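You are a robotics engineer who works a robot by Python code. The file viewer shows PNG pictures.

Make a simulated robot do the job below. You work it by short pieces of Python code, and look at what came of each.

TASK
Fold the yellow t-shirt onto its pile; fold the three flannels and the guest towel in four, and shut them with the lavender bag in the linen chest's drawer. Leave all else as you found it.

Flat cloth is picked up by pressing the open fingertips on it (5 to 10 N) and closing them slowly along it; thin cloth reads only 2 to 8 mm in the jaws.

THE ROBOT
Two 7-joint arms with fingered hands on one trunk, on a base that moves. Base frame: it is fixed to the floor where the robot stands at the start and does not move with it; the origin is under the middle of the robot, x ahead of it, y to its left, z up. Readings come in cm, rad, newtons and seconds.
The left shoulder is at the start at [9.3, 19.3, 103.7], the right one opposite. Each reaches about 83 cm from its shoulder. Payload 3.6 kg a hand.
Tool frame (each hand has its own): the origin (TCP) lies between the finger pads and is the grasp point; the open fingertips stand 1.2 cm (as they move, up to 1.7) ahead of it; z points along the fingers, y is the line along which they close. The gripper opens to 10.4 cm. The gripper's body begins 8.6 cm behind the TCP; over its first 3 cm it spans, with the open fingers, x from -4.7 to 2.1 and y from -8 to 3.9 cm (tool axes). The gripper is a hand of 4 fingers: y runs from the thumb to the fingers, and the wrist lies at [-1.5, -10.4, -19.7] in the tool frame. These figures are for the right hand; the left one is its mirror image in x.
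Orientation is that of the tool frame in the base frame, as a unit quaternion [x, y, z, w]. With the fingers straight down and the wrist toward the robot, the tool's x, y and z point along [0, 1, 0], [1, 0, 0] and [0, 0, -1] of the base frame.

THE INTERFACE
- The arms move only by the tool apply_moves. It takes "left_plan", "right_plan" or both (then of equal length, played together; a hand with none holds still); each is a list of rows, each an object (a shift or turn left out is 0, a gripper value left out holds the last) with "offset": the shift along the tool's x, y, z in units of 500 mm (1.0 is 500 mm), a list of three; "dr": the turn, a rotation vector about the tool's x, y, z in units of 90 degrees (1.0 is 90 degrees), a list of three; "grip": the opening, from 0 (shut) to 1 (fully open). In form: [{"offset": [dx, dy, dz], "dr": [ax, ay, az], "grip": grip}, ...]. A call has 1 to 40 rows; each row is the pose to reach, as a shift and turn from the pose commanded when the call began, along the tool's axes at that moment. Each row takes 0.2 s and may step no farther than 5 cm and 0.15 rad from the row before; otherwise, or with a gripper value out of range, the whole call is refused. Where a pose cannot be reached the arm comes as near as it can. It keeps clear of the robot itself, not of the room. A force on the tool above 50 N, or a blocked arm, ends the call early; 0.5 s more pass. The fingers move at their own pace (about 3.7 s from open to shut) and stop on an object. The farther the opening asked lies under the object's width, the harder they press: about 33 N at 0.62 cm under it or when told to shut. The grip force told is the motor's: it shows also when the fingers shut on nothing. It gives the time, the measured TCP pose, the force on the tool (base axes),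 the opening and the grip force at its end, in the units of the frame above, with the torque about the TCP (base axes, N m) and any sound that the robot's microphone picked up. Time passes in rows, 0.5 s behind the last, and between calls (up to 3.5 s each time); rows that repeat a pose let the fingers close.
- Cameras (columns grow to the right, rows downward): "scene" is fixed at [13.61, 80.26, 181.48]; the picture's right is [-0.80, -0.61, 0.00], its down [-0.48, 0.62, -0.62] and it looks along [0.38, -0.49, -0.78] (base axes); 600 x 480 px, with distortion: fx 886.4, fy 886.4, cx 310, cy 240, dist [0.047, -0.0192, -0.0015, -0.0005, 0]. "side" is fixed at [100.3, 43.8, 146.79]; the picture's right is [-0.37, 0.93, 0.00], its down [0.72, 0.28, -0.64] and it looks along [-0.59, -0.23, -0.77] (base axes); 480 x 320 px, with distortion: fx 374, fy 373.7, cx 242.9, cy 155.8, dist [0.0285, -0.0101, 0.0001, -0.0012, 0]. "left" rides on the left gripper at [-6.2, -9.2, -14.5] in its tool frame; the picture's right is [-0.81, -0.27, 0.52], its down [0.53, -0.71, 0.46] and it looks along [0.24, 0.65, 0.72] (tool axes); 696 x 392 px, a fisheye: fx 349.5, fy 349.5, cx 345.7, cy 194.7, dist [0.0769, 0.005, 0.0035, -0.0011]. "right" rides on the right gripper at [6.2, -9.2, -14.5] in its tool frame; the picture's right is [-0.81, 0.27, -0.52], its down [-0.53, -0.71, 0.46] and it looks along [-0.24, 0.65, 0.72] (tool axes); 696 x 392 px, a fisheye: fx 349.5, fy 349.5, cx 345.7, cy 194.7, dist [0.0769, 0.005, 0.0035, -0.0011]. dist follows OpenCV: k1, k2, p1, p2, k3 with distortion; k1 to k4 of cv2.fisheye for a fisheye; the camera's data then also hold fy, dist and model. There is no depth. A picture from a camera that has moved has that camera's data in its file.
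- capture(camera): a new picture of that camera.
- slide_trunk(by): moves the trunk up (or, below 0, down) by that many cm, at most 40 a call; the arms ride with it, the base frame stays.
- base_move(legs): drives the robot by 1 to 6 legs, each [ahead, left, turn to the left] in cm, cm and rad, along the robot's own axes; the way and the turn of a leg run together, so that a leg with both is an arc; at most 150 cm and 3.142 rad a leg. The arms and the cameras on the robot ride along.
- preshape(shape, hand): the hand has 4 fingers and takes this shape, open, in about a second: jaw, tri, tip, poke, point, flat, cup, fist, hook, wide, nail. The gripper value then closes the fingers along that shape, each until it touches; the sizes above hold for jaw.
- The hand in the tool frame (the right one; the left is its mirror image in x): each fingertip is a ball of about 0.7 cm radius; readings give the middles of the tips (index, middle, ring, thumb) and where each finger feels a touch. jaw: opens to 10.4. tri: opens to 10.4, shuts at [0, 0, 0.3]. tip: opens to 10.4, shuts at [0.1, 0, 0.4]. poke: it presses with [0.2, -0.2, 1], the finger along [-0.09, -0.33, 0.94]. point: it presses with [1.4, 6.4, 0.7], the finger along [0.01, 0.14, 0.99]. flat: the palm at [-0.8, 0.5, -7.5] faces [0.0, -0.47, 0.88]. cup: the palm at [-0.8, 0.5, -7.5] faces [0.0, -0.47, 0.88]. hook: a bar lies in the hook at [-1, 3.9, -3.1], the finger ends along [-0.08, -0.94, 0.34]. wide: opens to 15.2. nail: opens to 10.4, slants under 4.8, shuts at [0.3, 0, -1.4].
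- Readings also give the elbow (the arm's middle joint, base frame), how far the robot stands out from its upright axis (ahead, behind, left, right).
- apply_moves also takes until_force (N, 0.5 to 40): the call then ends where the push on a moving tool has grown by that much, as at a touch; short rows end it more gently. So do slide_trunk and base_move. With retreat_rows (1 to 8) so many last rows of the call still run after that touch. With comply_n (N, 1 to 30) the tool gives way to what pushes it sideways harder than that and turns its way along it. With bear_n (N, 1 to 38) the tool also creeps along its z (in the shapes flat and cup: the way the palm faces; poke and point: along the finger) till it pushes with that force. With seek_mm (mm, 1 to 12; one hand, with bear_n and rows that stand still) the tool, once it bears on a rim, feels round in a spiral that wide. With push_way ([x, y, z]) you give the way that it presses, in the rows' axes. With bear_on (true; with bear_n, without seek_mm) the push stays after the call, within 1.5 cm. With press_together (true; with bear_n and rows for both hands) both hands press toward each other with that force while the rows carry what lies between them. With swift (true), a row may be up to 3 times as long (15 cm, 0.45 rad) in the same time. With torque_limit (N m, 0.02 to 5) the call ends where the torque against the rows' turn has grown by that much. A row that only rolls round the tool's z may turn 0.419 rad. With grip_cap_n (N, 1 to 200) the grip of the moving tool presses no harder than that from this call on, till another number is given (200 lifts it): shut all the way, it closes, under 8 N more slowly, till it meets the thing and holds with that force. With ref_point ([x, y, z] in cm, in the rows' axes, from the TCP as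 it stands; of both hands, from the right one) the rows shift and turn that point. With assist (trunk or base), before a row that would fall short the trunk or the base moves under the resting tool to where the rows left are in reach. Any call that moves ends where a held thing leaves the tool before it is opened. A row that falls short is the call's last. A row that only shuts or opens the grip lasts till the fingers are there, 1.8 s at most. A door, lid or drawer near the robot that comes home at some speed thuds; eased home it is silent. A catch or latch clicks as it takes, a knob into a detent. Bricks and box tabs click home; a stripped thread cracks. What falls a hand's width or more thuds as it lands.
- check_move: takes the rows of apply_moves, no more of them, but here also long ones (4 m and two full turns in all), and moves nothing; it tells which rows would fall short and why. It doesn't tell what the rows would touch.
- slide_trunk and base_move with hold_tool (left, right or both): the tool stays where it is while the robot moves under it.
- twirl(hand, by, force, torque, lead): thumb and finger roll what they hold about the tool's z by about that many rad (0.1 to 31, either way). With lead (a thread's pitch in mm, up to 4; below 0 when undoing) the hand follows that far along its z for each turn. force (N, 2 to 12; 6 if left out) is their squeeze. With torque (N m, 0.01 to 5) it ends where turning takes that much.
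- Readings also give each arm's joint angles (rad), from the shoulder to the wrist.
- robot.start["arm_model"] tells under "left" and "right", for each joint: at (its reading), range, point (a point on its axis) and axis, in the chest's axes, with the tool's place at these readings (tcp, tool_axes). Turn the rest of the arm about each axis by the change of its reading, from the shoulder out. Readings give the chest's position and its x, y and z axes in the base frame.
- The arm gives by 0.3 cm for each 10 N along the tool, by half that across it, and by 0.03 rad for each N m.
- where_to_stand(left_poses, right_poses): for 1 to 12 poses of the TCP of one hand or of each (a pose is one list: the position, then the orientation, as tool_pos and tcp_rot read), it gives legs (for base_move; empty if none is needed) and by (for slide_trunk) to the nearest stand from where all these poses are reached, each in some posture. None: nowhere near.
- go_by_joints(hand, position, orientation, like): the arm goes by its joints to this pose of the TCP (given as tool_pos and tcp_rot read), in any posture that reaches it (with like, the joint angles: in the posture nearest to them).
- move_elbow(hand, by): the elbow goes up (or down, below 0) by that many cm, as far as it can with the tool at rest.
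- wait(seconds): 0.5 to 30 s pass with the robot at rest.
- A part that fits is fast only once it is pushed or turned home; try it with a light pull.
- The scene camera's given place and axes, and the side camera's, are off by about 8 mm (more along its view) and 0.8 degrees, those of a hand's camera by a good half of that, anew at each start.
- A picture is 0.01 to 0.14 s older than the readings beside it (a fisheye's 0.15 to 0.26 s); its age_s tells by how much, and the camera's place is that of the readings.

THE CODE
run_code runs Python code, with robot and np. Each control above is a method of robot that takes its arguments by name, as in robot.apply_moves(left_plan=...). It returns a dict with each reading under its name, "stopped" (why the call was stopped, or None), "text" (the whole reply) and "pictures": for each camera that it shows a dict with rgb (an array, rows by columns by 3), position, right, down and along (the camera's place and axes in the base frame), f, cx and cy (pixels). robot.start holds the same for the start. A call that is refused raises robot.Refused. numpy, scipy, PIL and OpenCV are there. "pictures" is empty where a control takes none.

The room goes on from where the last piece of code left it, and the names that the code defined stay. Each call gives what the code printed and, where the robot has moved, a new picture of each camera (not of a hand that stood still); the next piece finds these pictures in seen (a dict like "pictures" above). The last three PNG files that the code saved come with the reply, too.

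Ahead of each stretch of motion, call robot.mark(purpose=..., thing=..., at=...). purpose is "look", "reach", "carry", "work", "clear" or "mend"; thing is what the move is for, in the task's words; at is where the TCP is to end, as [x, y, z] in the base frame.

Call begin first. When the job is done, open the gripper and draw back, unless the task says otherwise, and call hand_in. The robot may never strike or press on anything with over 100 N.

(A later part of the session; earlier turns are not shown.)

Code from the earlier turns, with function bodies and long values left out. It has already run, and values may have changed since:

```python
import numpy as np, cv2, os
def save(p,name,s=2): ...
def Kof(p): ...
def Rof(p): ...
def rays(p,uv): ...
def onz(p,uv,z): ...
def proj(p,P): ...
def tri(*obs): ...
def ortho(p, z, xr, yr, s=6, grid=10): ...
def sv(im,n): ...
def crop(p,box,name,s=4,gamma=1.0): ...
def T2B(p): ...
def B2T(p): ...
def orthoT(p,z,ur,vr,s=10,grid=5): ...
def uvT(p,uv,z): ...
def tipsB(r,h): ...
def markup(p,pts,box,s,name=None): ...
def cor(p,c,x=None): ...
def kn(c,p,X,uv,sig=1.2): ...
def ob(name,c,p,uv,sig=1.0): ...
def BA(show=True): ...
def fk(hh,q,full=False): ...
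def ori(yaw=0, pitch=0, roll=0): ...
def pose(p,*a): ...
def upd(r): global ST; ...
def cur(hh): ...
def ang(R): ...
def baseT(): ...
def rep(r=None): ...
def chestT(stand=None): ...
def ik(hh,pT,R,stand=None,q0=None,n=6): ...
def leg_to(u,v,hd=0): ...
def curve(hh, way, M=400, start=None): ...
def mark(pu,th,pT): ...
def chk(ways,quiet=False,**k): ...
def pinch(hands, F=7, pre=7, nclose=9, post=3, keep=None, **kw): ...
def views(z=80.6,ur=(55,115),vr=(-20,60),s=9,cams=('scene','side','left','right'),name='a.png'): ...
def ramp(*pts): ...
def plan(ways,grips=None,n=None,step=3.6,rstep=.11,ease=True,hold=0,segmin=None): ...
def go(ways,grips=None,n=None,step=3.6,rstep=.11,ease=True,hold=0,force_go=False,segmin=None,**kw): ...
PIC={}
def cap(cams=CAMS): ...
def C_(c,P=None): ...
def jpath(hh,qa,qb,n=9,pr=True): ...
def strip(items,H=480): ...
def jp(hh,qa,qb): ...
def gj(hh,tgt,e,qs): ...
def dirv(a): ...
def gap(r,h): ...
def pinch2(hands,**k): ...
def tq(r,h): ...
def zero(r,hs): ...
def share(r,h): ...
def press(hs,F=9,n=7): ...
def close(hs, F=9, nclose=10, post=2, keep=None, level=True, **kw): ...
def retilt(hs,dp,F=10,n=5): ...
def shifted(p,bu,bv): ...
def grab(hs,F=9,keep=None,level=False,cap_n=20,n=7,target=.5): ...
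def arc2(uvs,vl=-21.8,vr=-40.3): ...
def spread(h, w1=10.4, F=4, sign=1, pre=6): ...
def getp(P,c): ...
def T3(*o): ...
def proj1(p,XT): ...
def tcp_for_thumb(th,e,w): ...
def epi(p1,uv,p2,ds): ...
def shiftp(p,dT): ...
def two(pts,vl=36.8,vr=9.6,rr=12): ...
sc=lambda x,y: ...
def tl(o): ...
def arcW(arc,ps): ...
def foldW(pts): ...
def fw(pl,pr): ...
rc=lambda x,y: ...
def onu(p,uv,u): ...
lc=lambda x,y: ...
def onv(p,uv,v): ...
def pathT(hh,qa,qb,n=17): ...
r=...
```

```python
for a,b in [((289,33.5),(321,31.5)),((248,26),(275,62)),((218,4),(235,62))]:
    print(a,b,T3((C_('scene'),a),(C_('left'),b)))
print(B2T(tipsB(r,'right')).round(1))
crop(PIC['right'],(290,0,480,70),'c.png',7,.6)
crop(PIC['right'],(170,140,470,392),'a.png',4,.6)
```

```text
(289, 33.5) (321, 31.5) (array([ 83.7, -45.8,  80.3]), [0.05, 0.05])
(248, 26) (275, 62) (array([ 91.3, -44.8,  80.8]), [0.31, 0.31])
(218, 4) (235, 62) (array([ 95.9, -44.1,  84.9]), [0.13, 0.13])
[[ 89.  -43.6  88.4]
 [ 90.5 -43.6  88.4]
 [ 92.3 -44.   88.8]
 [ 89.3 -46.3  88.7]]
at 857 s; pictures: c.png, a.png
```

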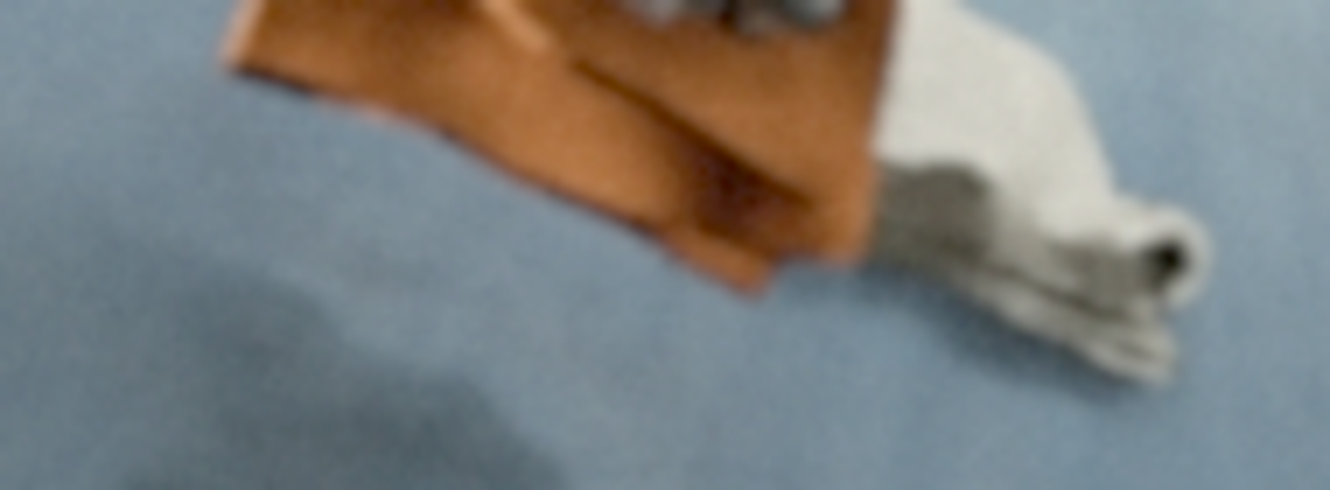

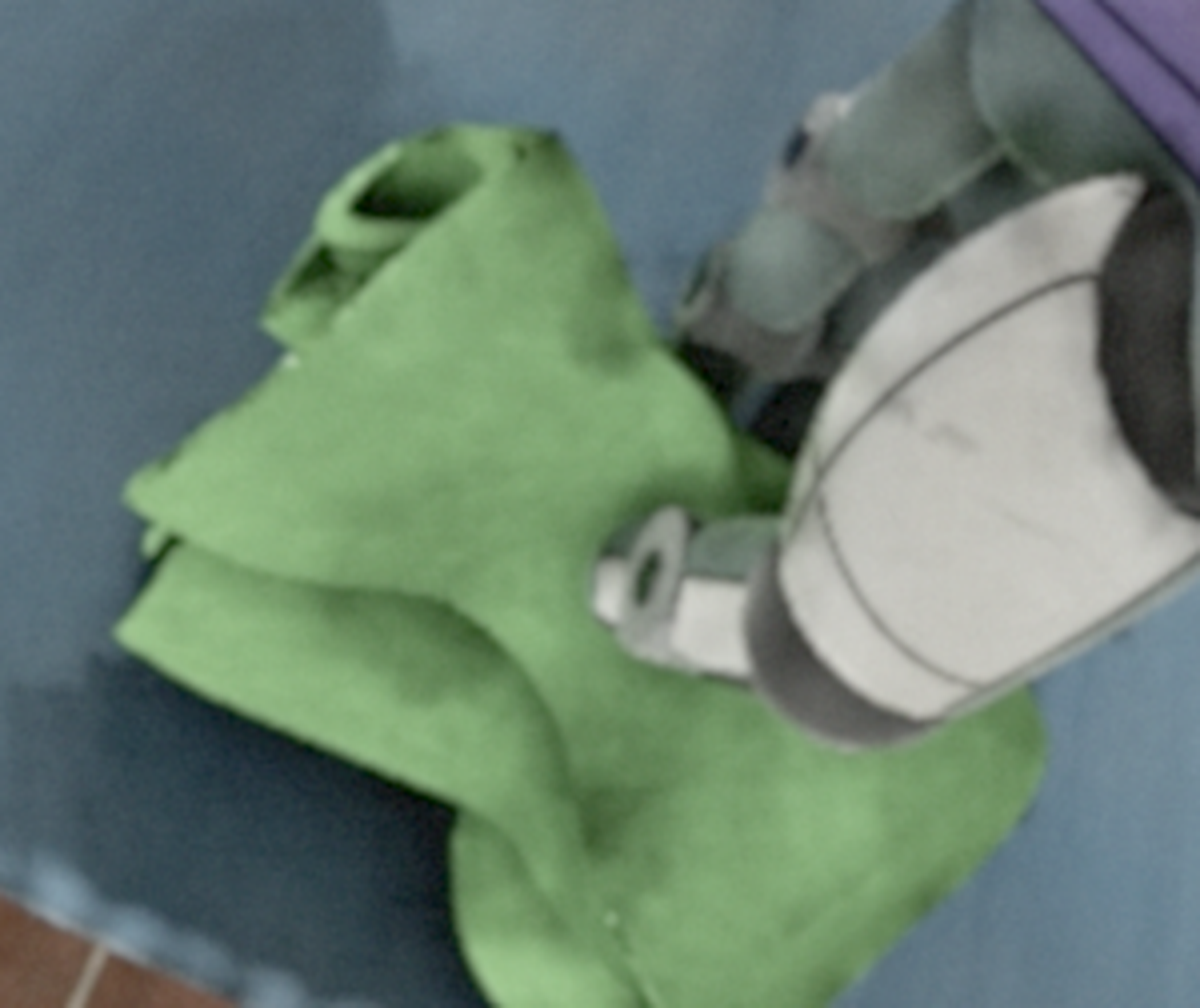

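```python
mark('carry','green flannel',(57,-83.8,63.6))
r=go({'right':[((86,-46,92.5),(90,0,0)),((78,-50,94),(90,0,0))],'left':[((81,-8,92.5),(-82,0,0)),((76,-9,94),(-82,0,0))]},step=2.8)
r=robot.base_move(legs=[leg_to(15,-38,0),[-1,-24,0]]);rep(r)
print(gap(r,'left'),gap(r,'right'))
cap()
sv(strip([(PIC['left'],(200,0,696,392)),(PIC['right'],(0,0,500,392))],560),'b.png')
```

```text
t 859.6 stopped: None []
  left [76. -9. 94.] ypr [-82.   0.  -0.] F [ 0.5 -0.2 -0.5] w 1.38 gf 22.1 elb [ 52.  18. 114.] q [ 2.06  1.24 -1.54  1.96  2.02 -1.1  -0.83]
  right [ 78. -50.  94.] ypr [90. -0. -0.] F [ 0.1 -0.4 -0.5] w 1.33 gf 22.1 elb [ 55. -76. 110.] q [ 1.74  1.12 -1.12  1.83  1.96 -1.33 -0.93]
  base [ 32.3 -29.7   0. ] chest [ 38.  -29.6 115. ] trunk [-37.4, 16.3] out [52.0, 27.0, 54.0, 53.0]
t 863.7 stopped: None []
  left [ 57.5 -41.   94. ] ypr [-82.   0.  -0.] F [ 0.4  0.1 -0.5] w 1.38 gf 22.4 elb [ 34. -14. 114.] q [ 2.06  1.24 -1.54  1.96  2.02 -1.1  -0.83]
  right [ 59.4 -82.   94. ] ypr [90. -0.  0.] F [-0.1 -0.5 -0.4] w 1.33 gf 21.6 elb [  37. -108.  110.] q [ 1.74  1.12 -1.12  1.82  1.96 -1.33 -0.93]
  base [ 13.6 -61.6  -0.3] chest [ 19.5 -61.4 115. ] trunk [-37.3, 16.3] out [52.0, 27.0, 54.0, 53.0]
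(2.75, 0.12) (2.63, 0.16)
at 864 s; pictures: scene, right, left, side, b.png
```

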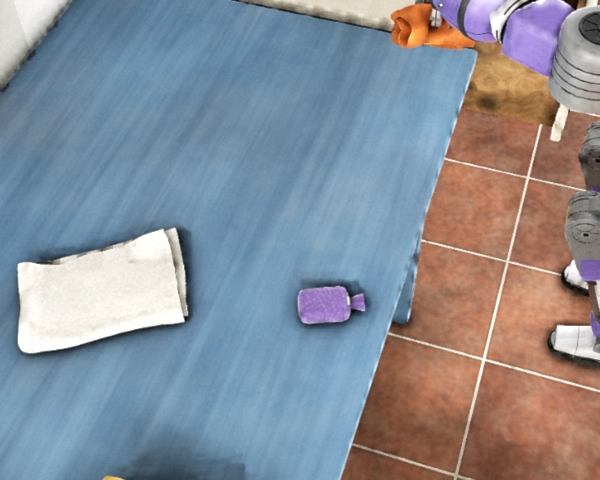

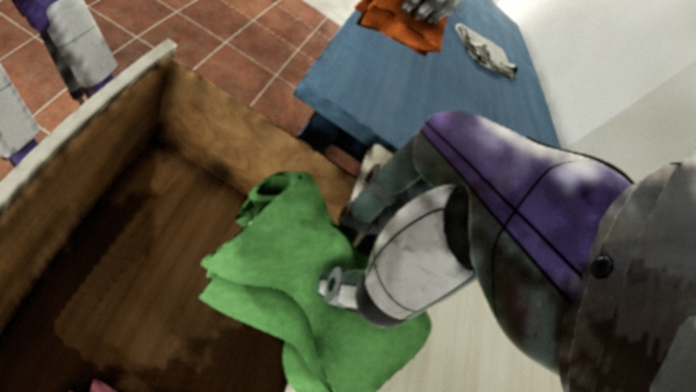

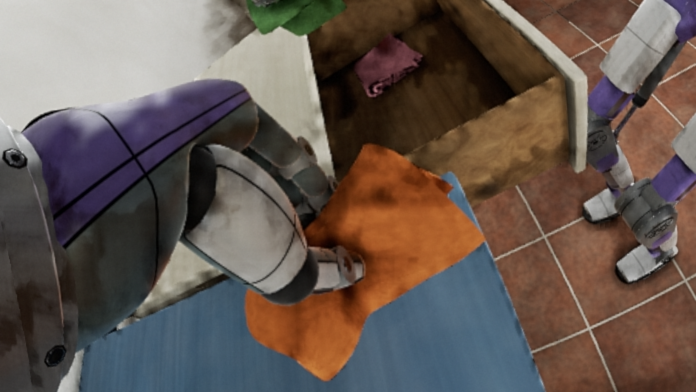

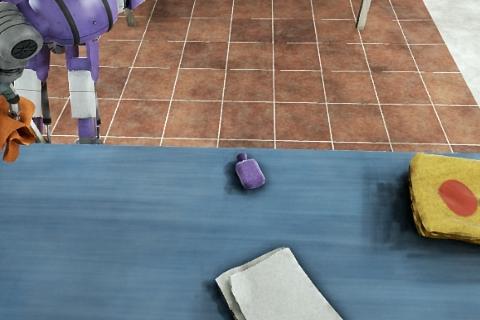

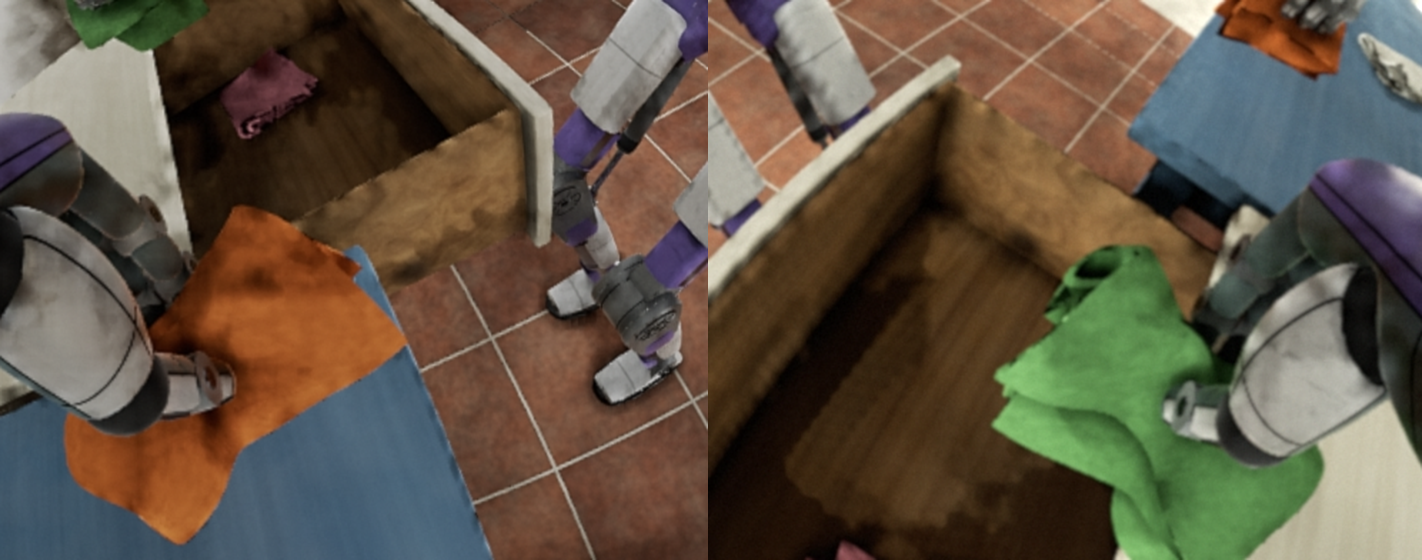

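```python
r=go({'right':[((55.2,-86,88),(90,0,-2)),((55,-90,76),(90,0,-3)),((56,-90.3,70.3),(90,0,-3)),((56.7,-87.3,67.8),(90,0,-3)),((56.9,-83.4,66.8),(90,0,-3))]},step=3.0,segmin=[2,4,2.5,2.5,2.5])
print(gap(r,'right'))
cap()
crop(PIC['left'],(300,0,480,160),'a.png',6,.5)
crop(PIC['right'],(100,100,560,392),'b.png',3,.6)
```

```text
t 868.4 stopped: None []
  left [ 57.5 -41.1  94. ] ypr [-82.   0.  -0.] F [ 0.2 -0.1 -0.7] w 1.38 gf 21.7 elb [ 34. -14. 114.] q [ 2.07  1.24 -1.54  1.96  2.02 -1.1  -0.82]
  right [ 56.9 -83.4  66.7] ypr [90.  0. -3.] F [ 0.2 -0.8 -0.3] w 1.33 gf 22.1 elb [  35. -106.  100.] q [ 1.29  1.   -1.34  1.53  1.86 -0.81 -1.44]
  base [ 13.6 -61.6  -0.3] chest [ 19.5 -61.5 114.9] trunk [-37.3, 16.3] out [50.0, 27.0, 54.0, 51.0]
(2.63, 0.16)
at 869 s; pictures: scene, right, side, a.png, b.png
```

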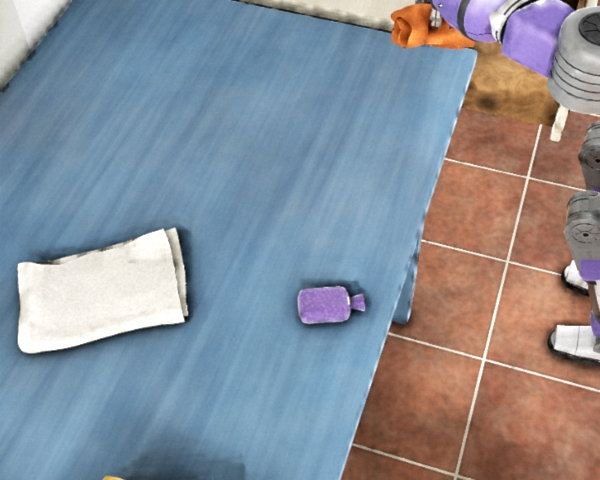

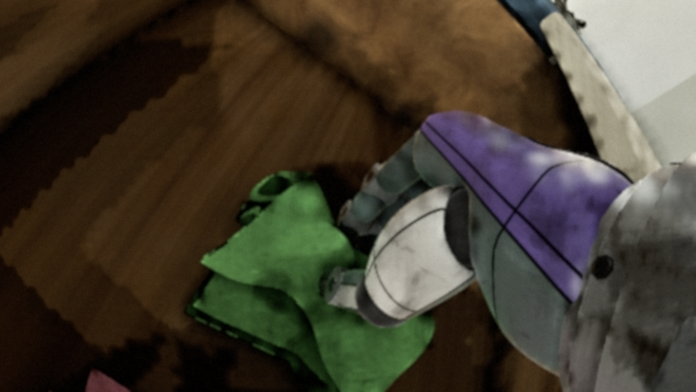

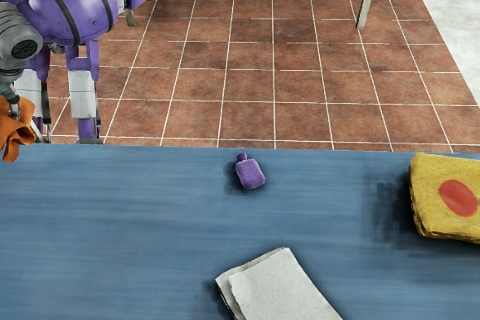

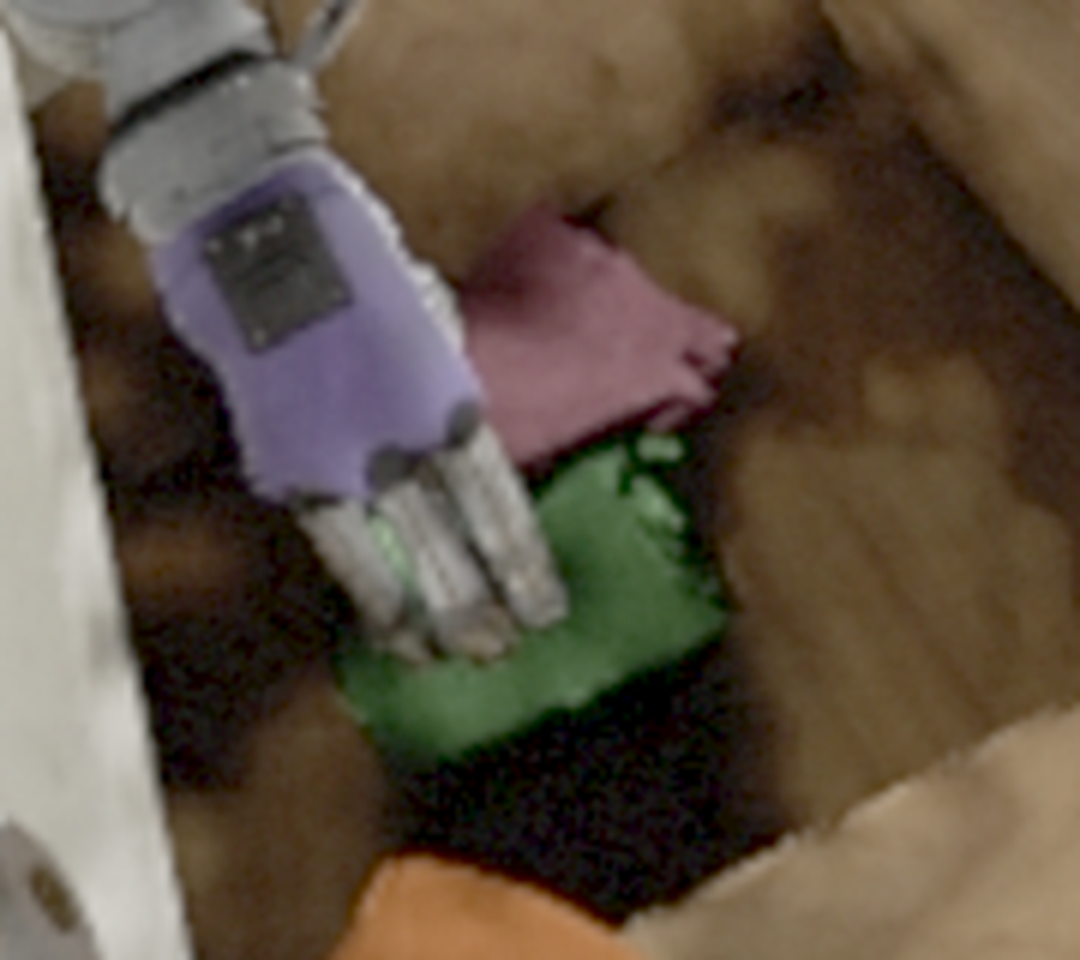

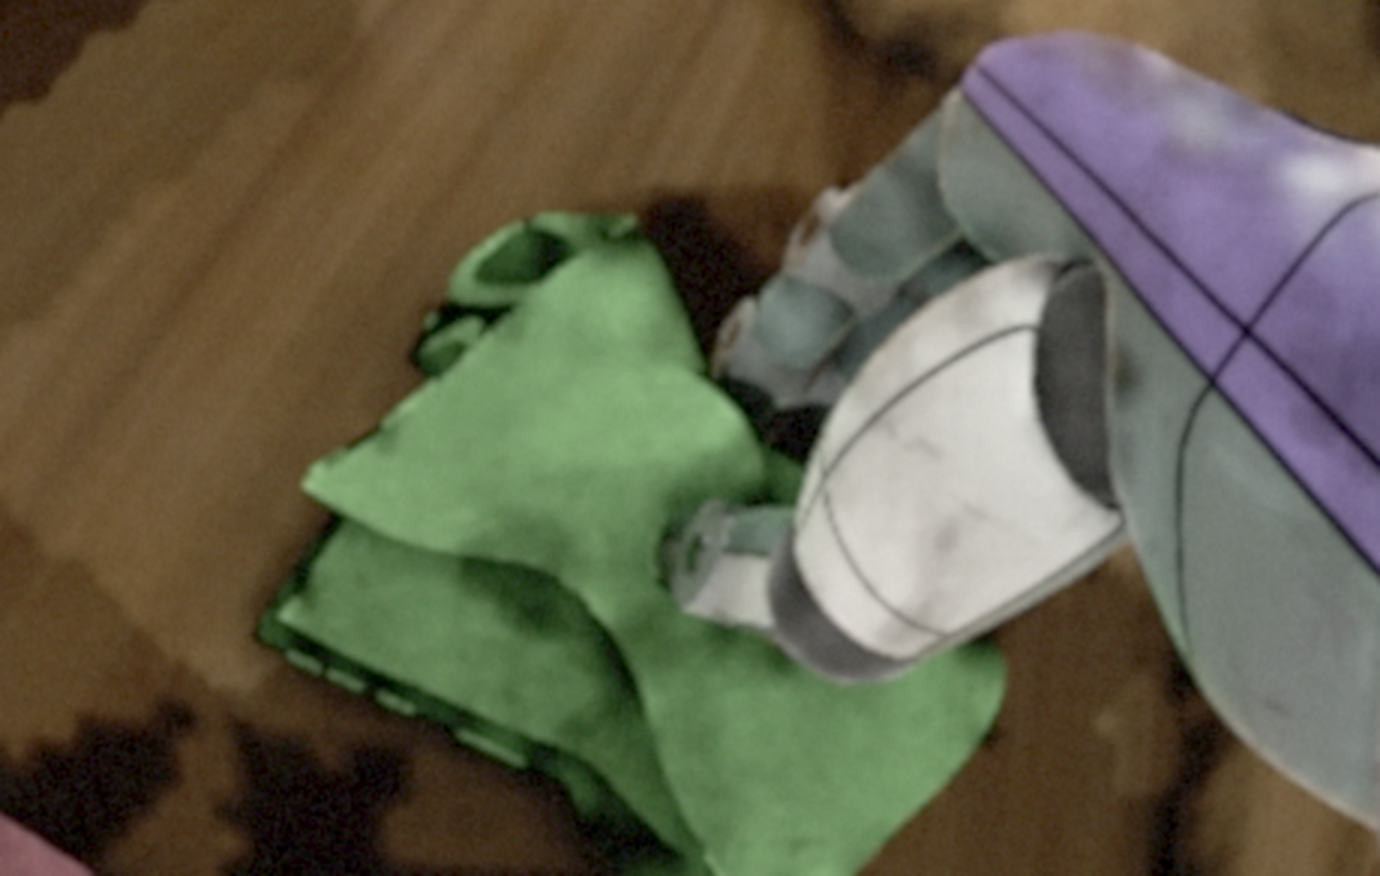

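```python
r=go({'right':[((57,-83.8,65),(90,0,-2)),((57,-84.2,62.6),(90,0,-2))]},segmin=[2,4],ease=False,until_force=4)
r=spread('right',5.9,F=3.5,sign=0,pre=1)
print(B2T(tipsB(r,'right')).round(1))
cap()
crop(PIC['left'],(300,0,480,160),'a.png',6,.5)
crop(PIC['right'],(100,100,560,392),'b.png',3,.6)
```

```text
t 871.6 stopped: stopped in row 6 (right hand): the force on the tool changed by as much as was asked; the commanded pose now lies on the row's line, as far along as the tool got []
  left [ 57.5 -41.1  94. ] ypr [-82.   0.  -0.] F [ 0.3 -0.1 -0.6] w 1.38 gf 21.9 elb [ 34. -14. 114.] q [ 2.07  1.24 -1.54  1.96  2.02 -1.1  -0.82]
  right [ 57.  -84.1  63.6] ypr [90. -0. -2.] F [ 0.8 -0.3  2. ] w 1.27 gf 22.0 elb [  35. -104.   99.] q [ 1.25  0.93 -1.33  1.4   1.89 -0.83 -1.52]
  base [ 13.6 -61.6  -0.3] chest [ 19.4 -61.5 114.9] trunk [-37.3, 16.3] out [50.0, 27.0, 54.0, 49.0]
t 875.1 stopped: None []
  left [ 57.5 -41.1  94. ] ypr [-82.   0.  -0.] F [ 0.4 -0.1 -0.5] w 1.38 gf 22.2 elb [ 34. -14. 114.] q [ 2.07  1.24 -1.54  1.96  2.02 -1.1  -0.82]
  right [ 57.  -84.1  63.2] ypr [90. -0. -2.] F [ 0.4 -0.4  2. ] w 4.13 gf 10.4 elb [  35. -104.   98.] q [ 1.24  0.92 -1.32  1.39  1.89 -0.83 -1.53]
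  base [ 13.6 -61.6  -0.3] chest [ 19.4 -61.5 114.9] trunk [-37.3, 16.3] out [50.0, 27.0, 54.0, 49.0]
[[ 56.4 -81.6  62.9]
 [ 58.  -81.   62.9]
 [ 59.7 -80.8  63.3]
 [ 56.9 -85.5  63.2]]
at 876 s; pictures: scene, right, side, a.png, b.png
```

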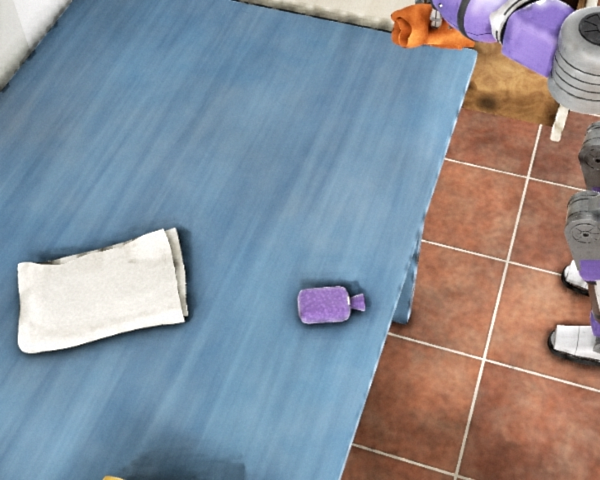

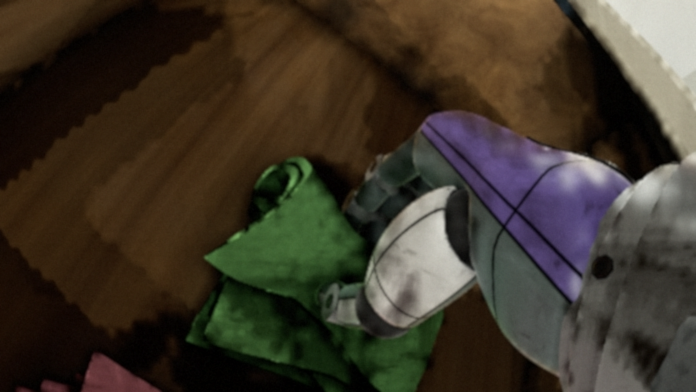

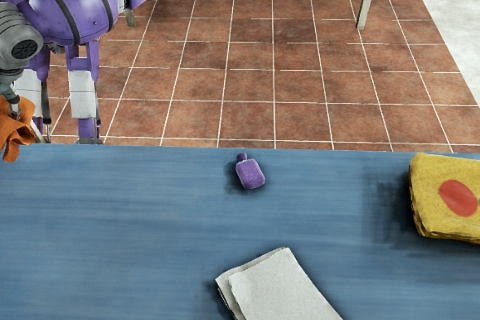

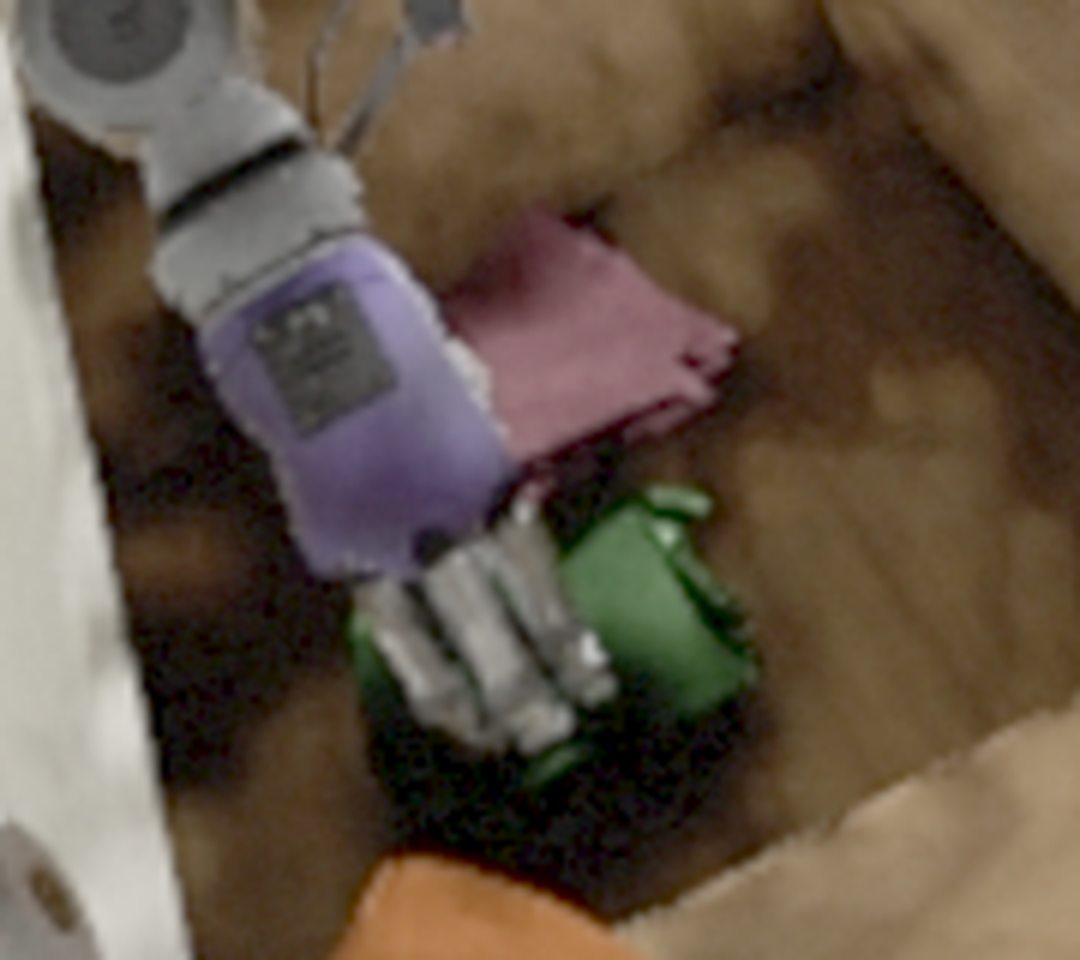

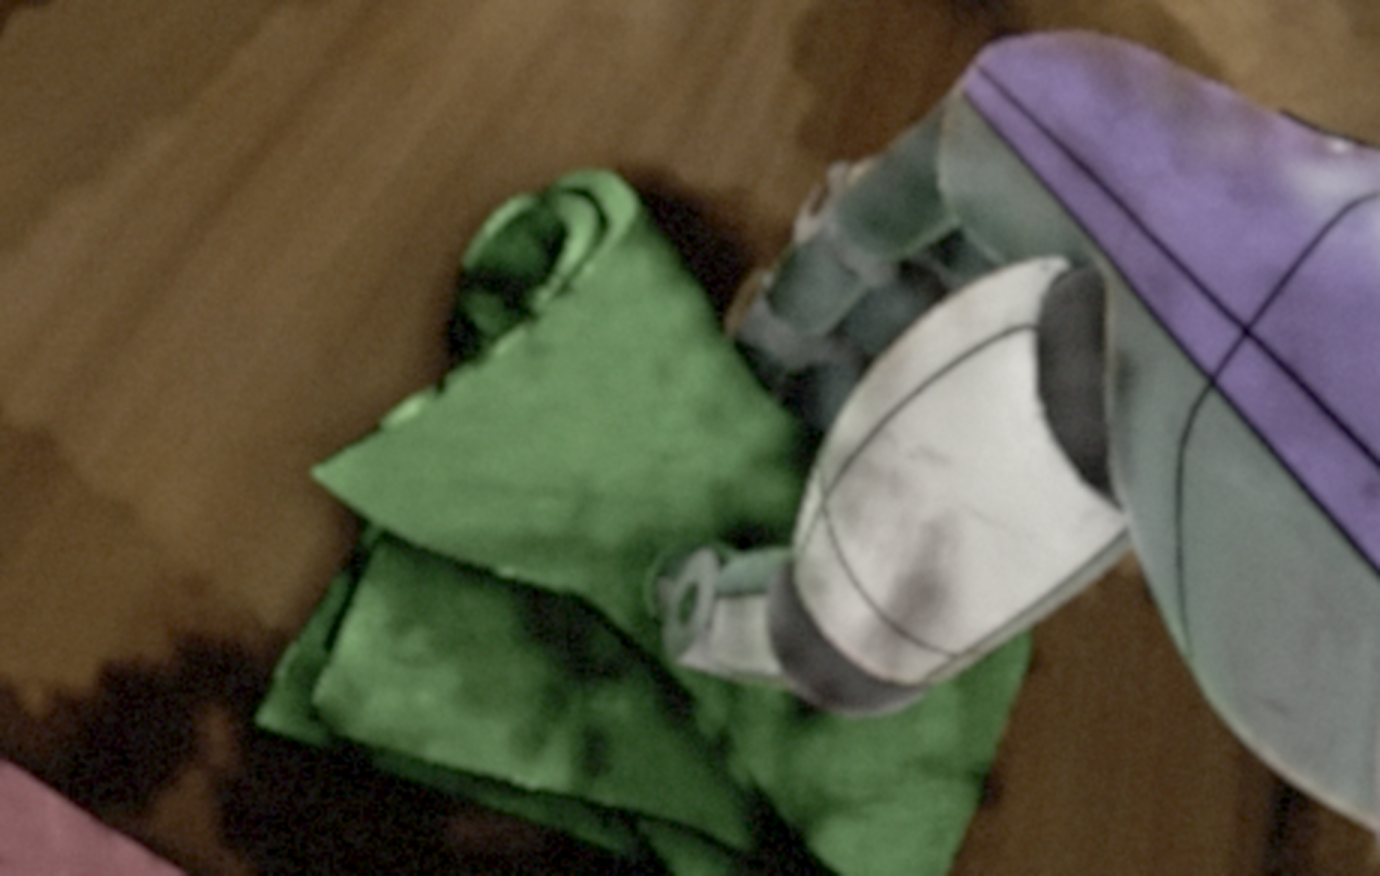

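```python
rows=[{'offset':[0,0,0],'grip':6.2/10.4} for _ in range(6)]
r=robot.apply_moves(right_plan=rows,bear_n=3);rep(r)
print(B2T(tipsB(r,'right')).round(1), r['right_fingertips'])
print([l for l in r['text'].split('\n') if 'touch' in l or 'feel' in l])
cap()
crop(PIC['left'],(300,0,480,160),'a.png',6,.5)
crop(PIC['right'],(100,100,560,392),'b.png',3,.6)
```

```text
t 878.1 stopped: None []
  left [ 57.5 -41.1  94. ] ypr [-82.   0.  -0.] F [ 0.3 -0.  -0.5] w 1.38 gf 21.9 elb [ 34. -14. 114.] q [ 2.07  1.24 -1.54  1.96  2.02 -1.1  -0.82]
  right [ 57.  -84.   63.2] ypr [90. -0. -2.] F [0.2 0.7 3. ] w 3.46 gf 1.0 elb [  35. -104.   98.] q [ 1.24  0.92 -1.32  1.38  1.89 -0.83 -1.54]
  base [ 13.6 -61.6  -0.3] chest [ 19.4 -61.5 114.9] trunk [-37.3, 16.3] out [50.0, 27.0, 54.0, 49.0]
[[ 56.3 -81.6  62.8]
 [ 58.1 -81.4  62.8]
 [ 59.8 -81.9  63.1]
 [ 57.  -86.1  63. ]] [[0.65, 2.39, 0.35], [-1.12, 2.63, 0.37], [-2.77, 2.08, 0.15], [0.0, -2.1, 0.21]]
[]
at 878 s; pictures: scene, right, side, a.png, b.png
```

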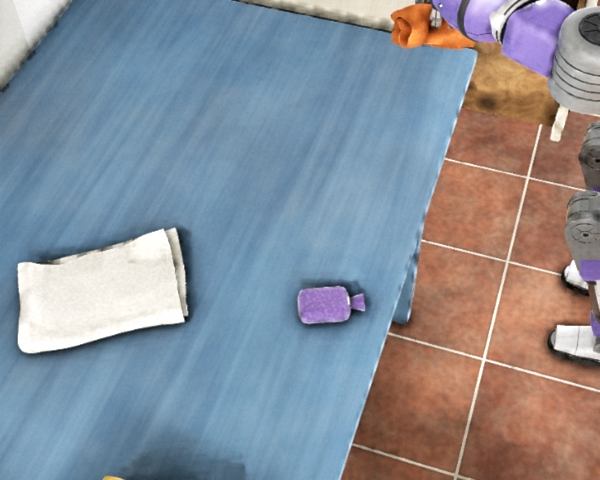

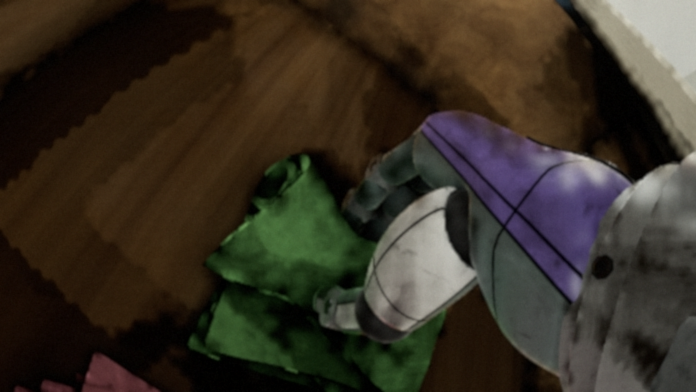

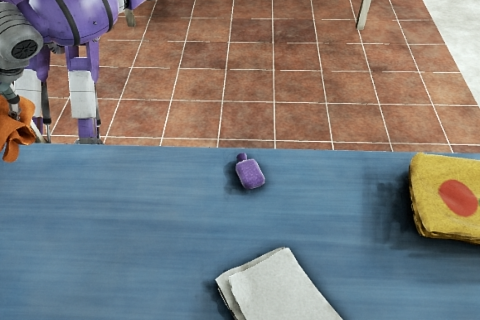

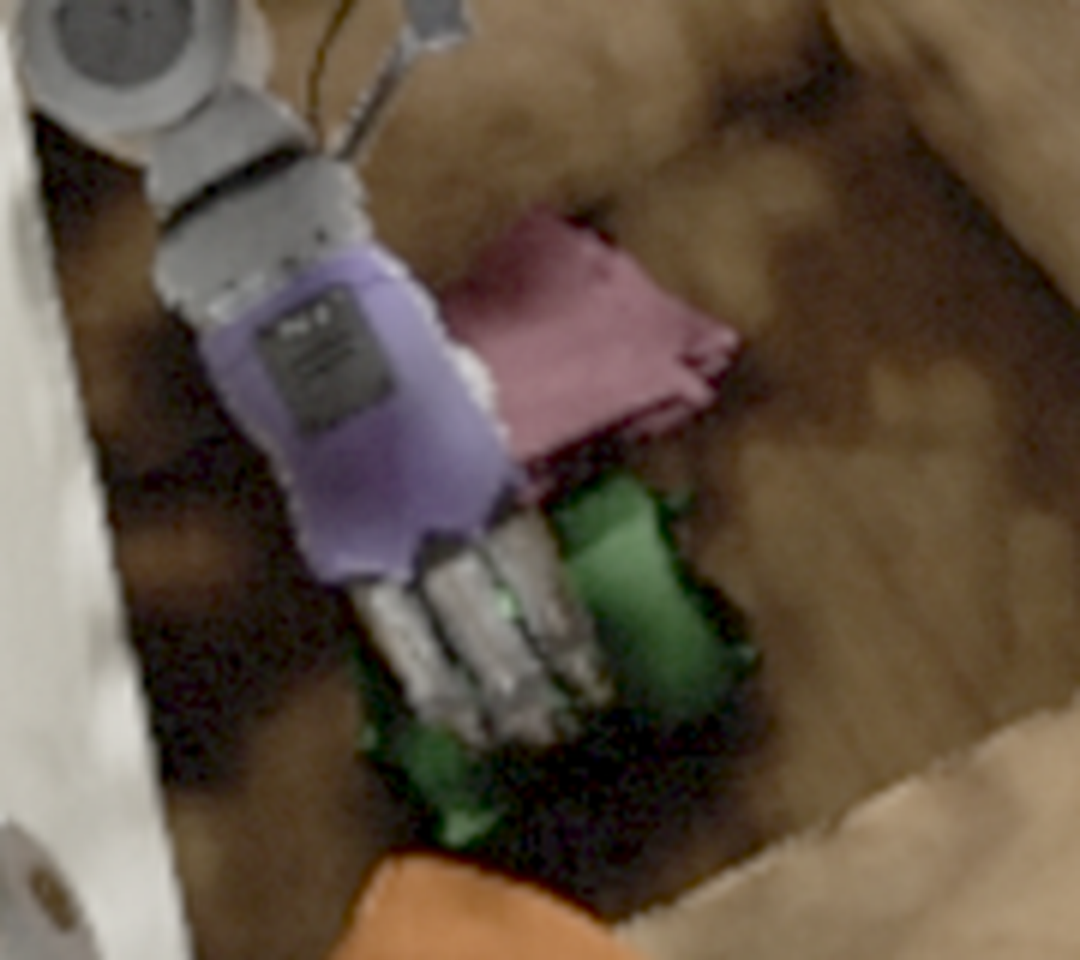

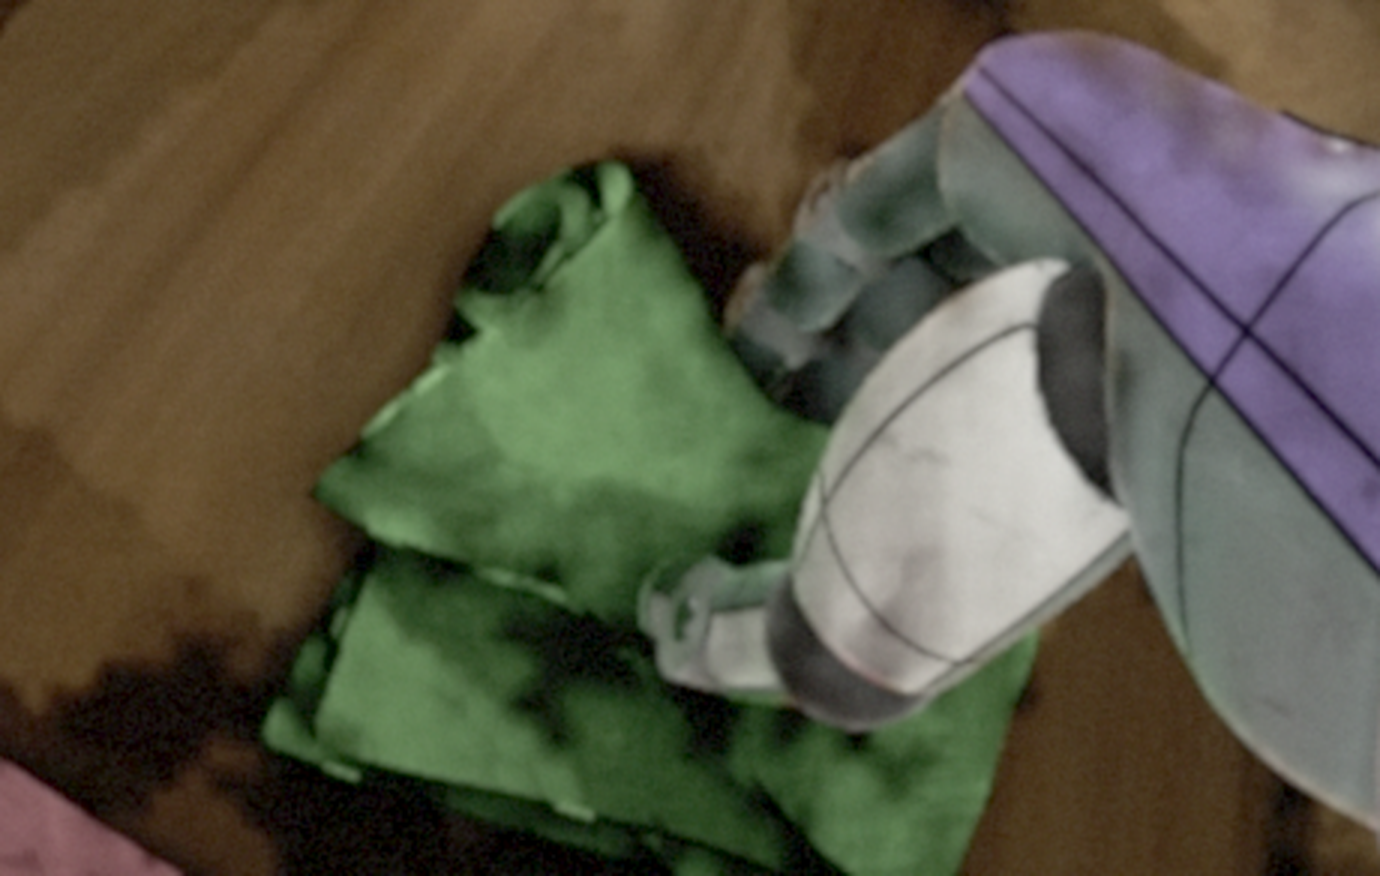

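```python
mark('clear','green flannel',(57,-84,68))
r=go({'right':[((57,-84,64.6),(90,0,-2)),((56.5,-84,69),(90,0,-2))]},segmin=[6,3],ease=False,grips={'right':6.2})
print(r['right_fingertips'])
cap()
crop(PIC['left'],(300,0,480,160),'a.png',6,.5)
crop(PIC['right'],(100,100,560,392),'b.png',3,.6)
def bright(p,g=.55):
    p=dict(p);p['rgb']=((np.asarray(p['rgb'])/255.)**g*255).astype(np.uint8);return p
sv(np.hstack([orthoT(bright(C_(c)),63,(44,70),(-98,-72),24) for c in ('left','right')]),'c.png')
```

```text
t 880.4 stopped: None []
  left [ 57.5 -41.1  94. ] ypr [-82.   0.  -0.] F [ 0.3 -0.2 -0.5] w 1.38 gf 22.1 elb [ 34. -14. 114.] q [ 2.07  1.24 -1.54  1.96  2.02 -1.1  -0.82]
  right [ 56.5 -84.1  68.9] ypr [90.  0. -2.] F [ 0.3 -0.6 -0.3] w 5.77 gf 0.1 elb [  34. -106.  101.] q [ 1.3   1.04 -1.3   1.58  1.85 -0.88 -1.4 ]
  base [ 13.6 -61.6  -0.3] chest [ 19.4 -61.5 114.9] trunk [-37.3, 16.3] out [50.0, 27.0, 54.0, 52.0]
[[0.64, 3.74, 0.33], [-1.16, 3.83, 0.38], [-2.83, 3.76, 0.12], [-0.04, -3.8, 0.35]]
at 880 s; pictures: scene, right, side, a.png, b.png, c.png
```

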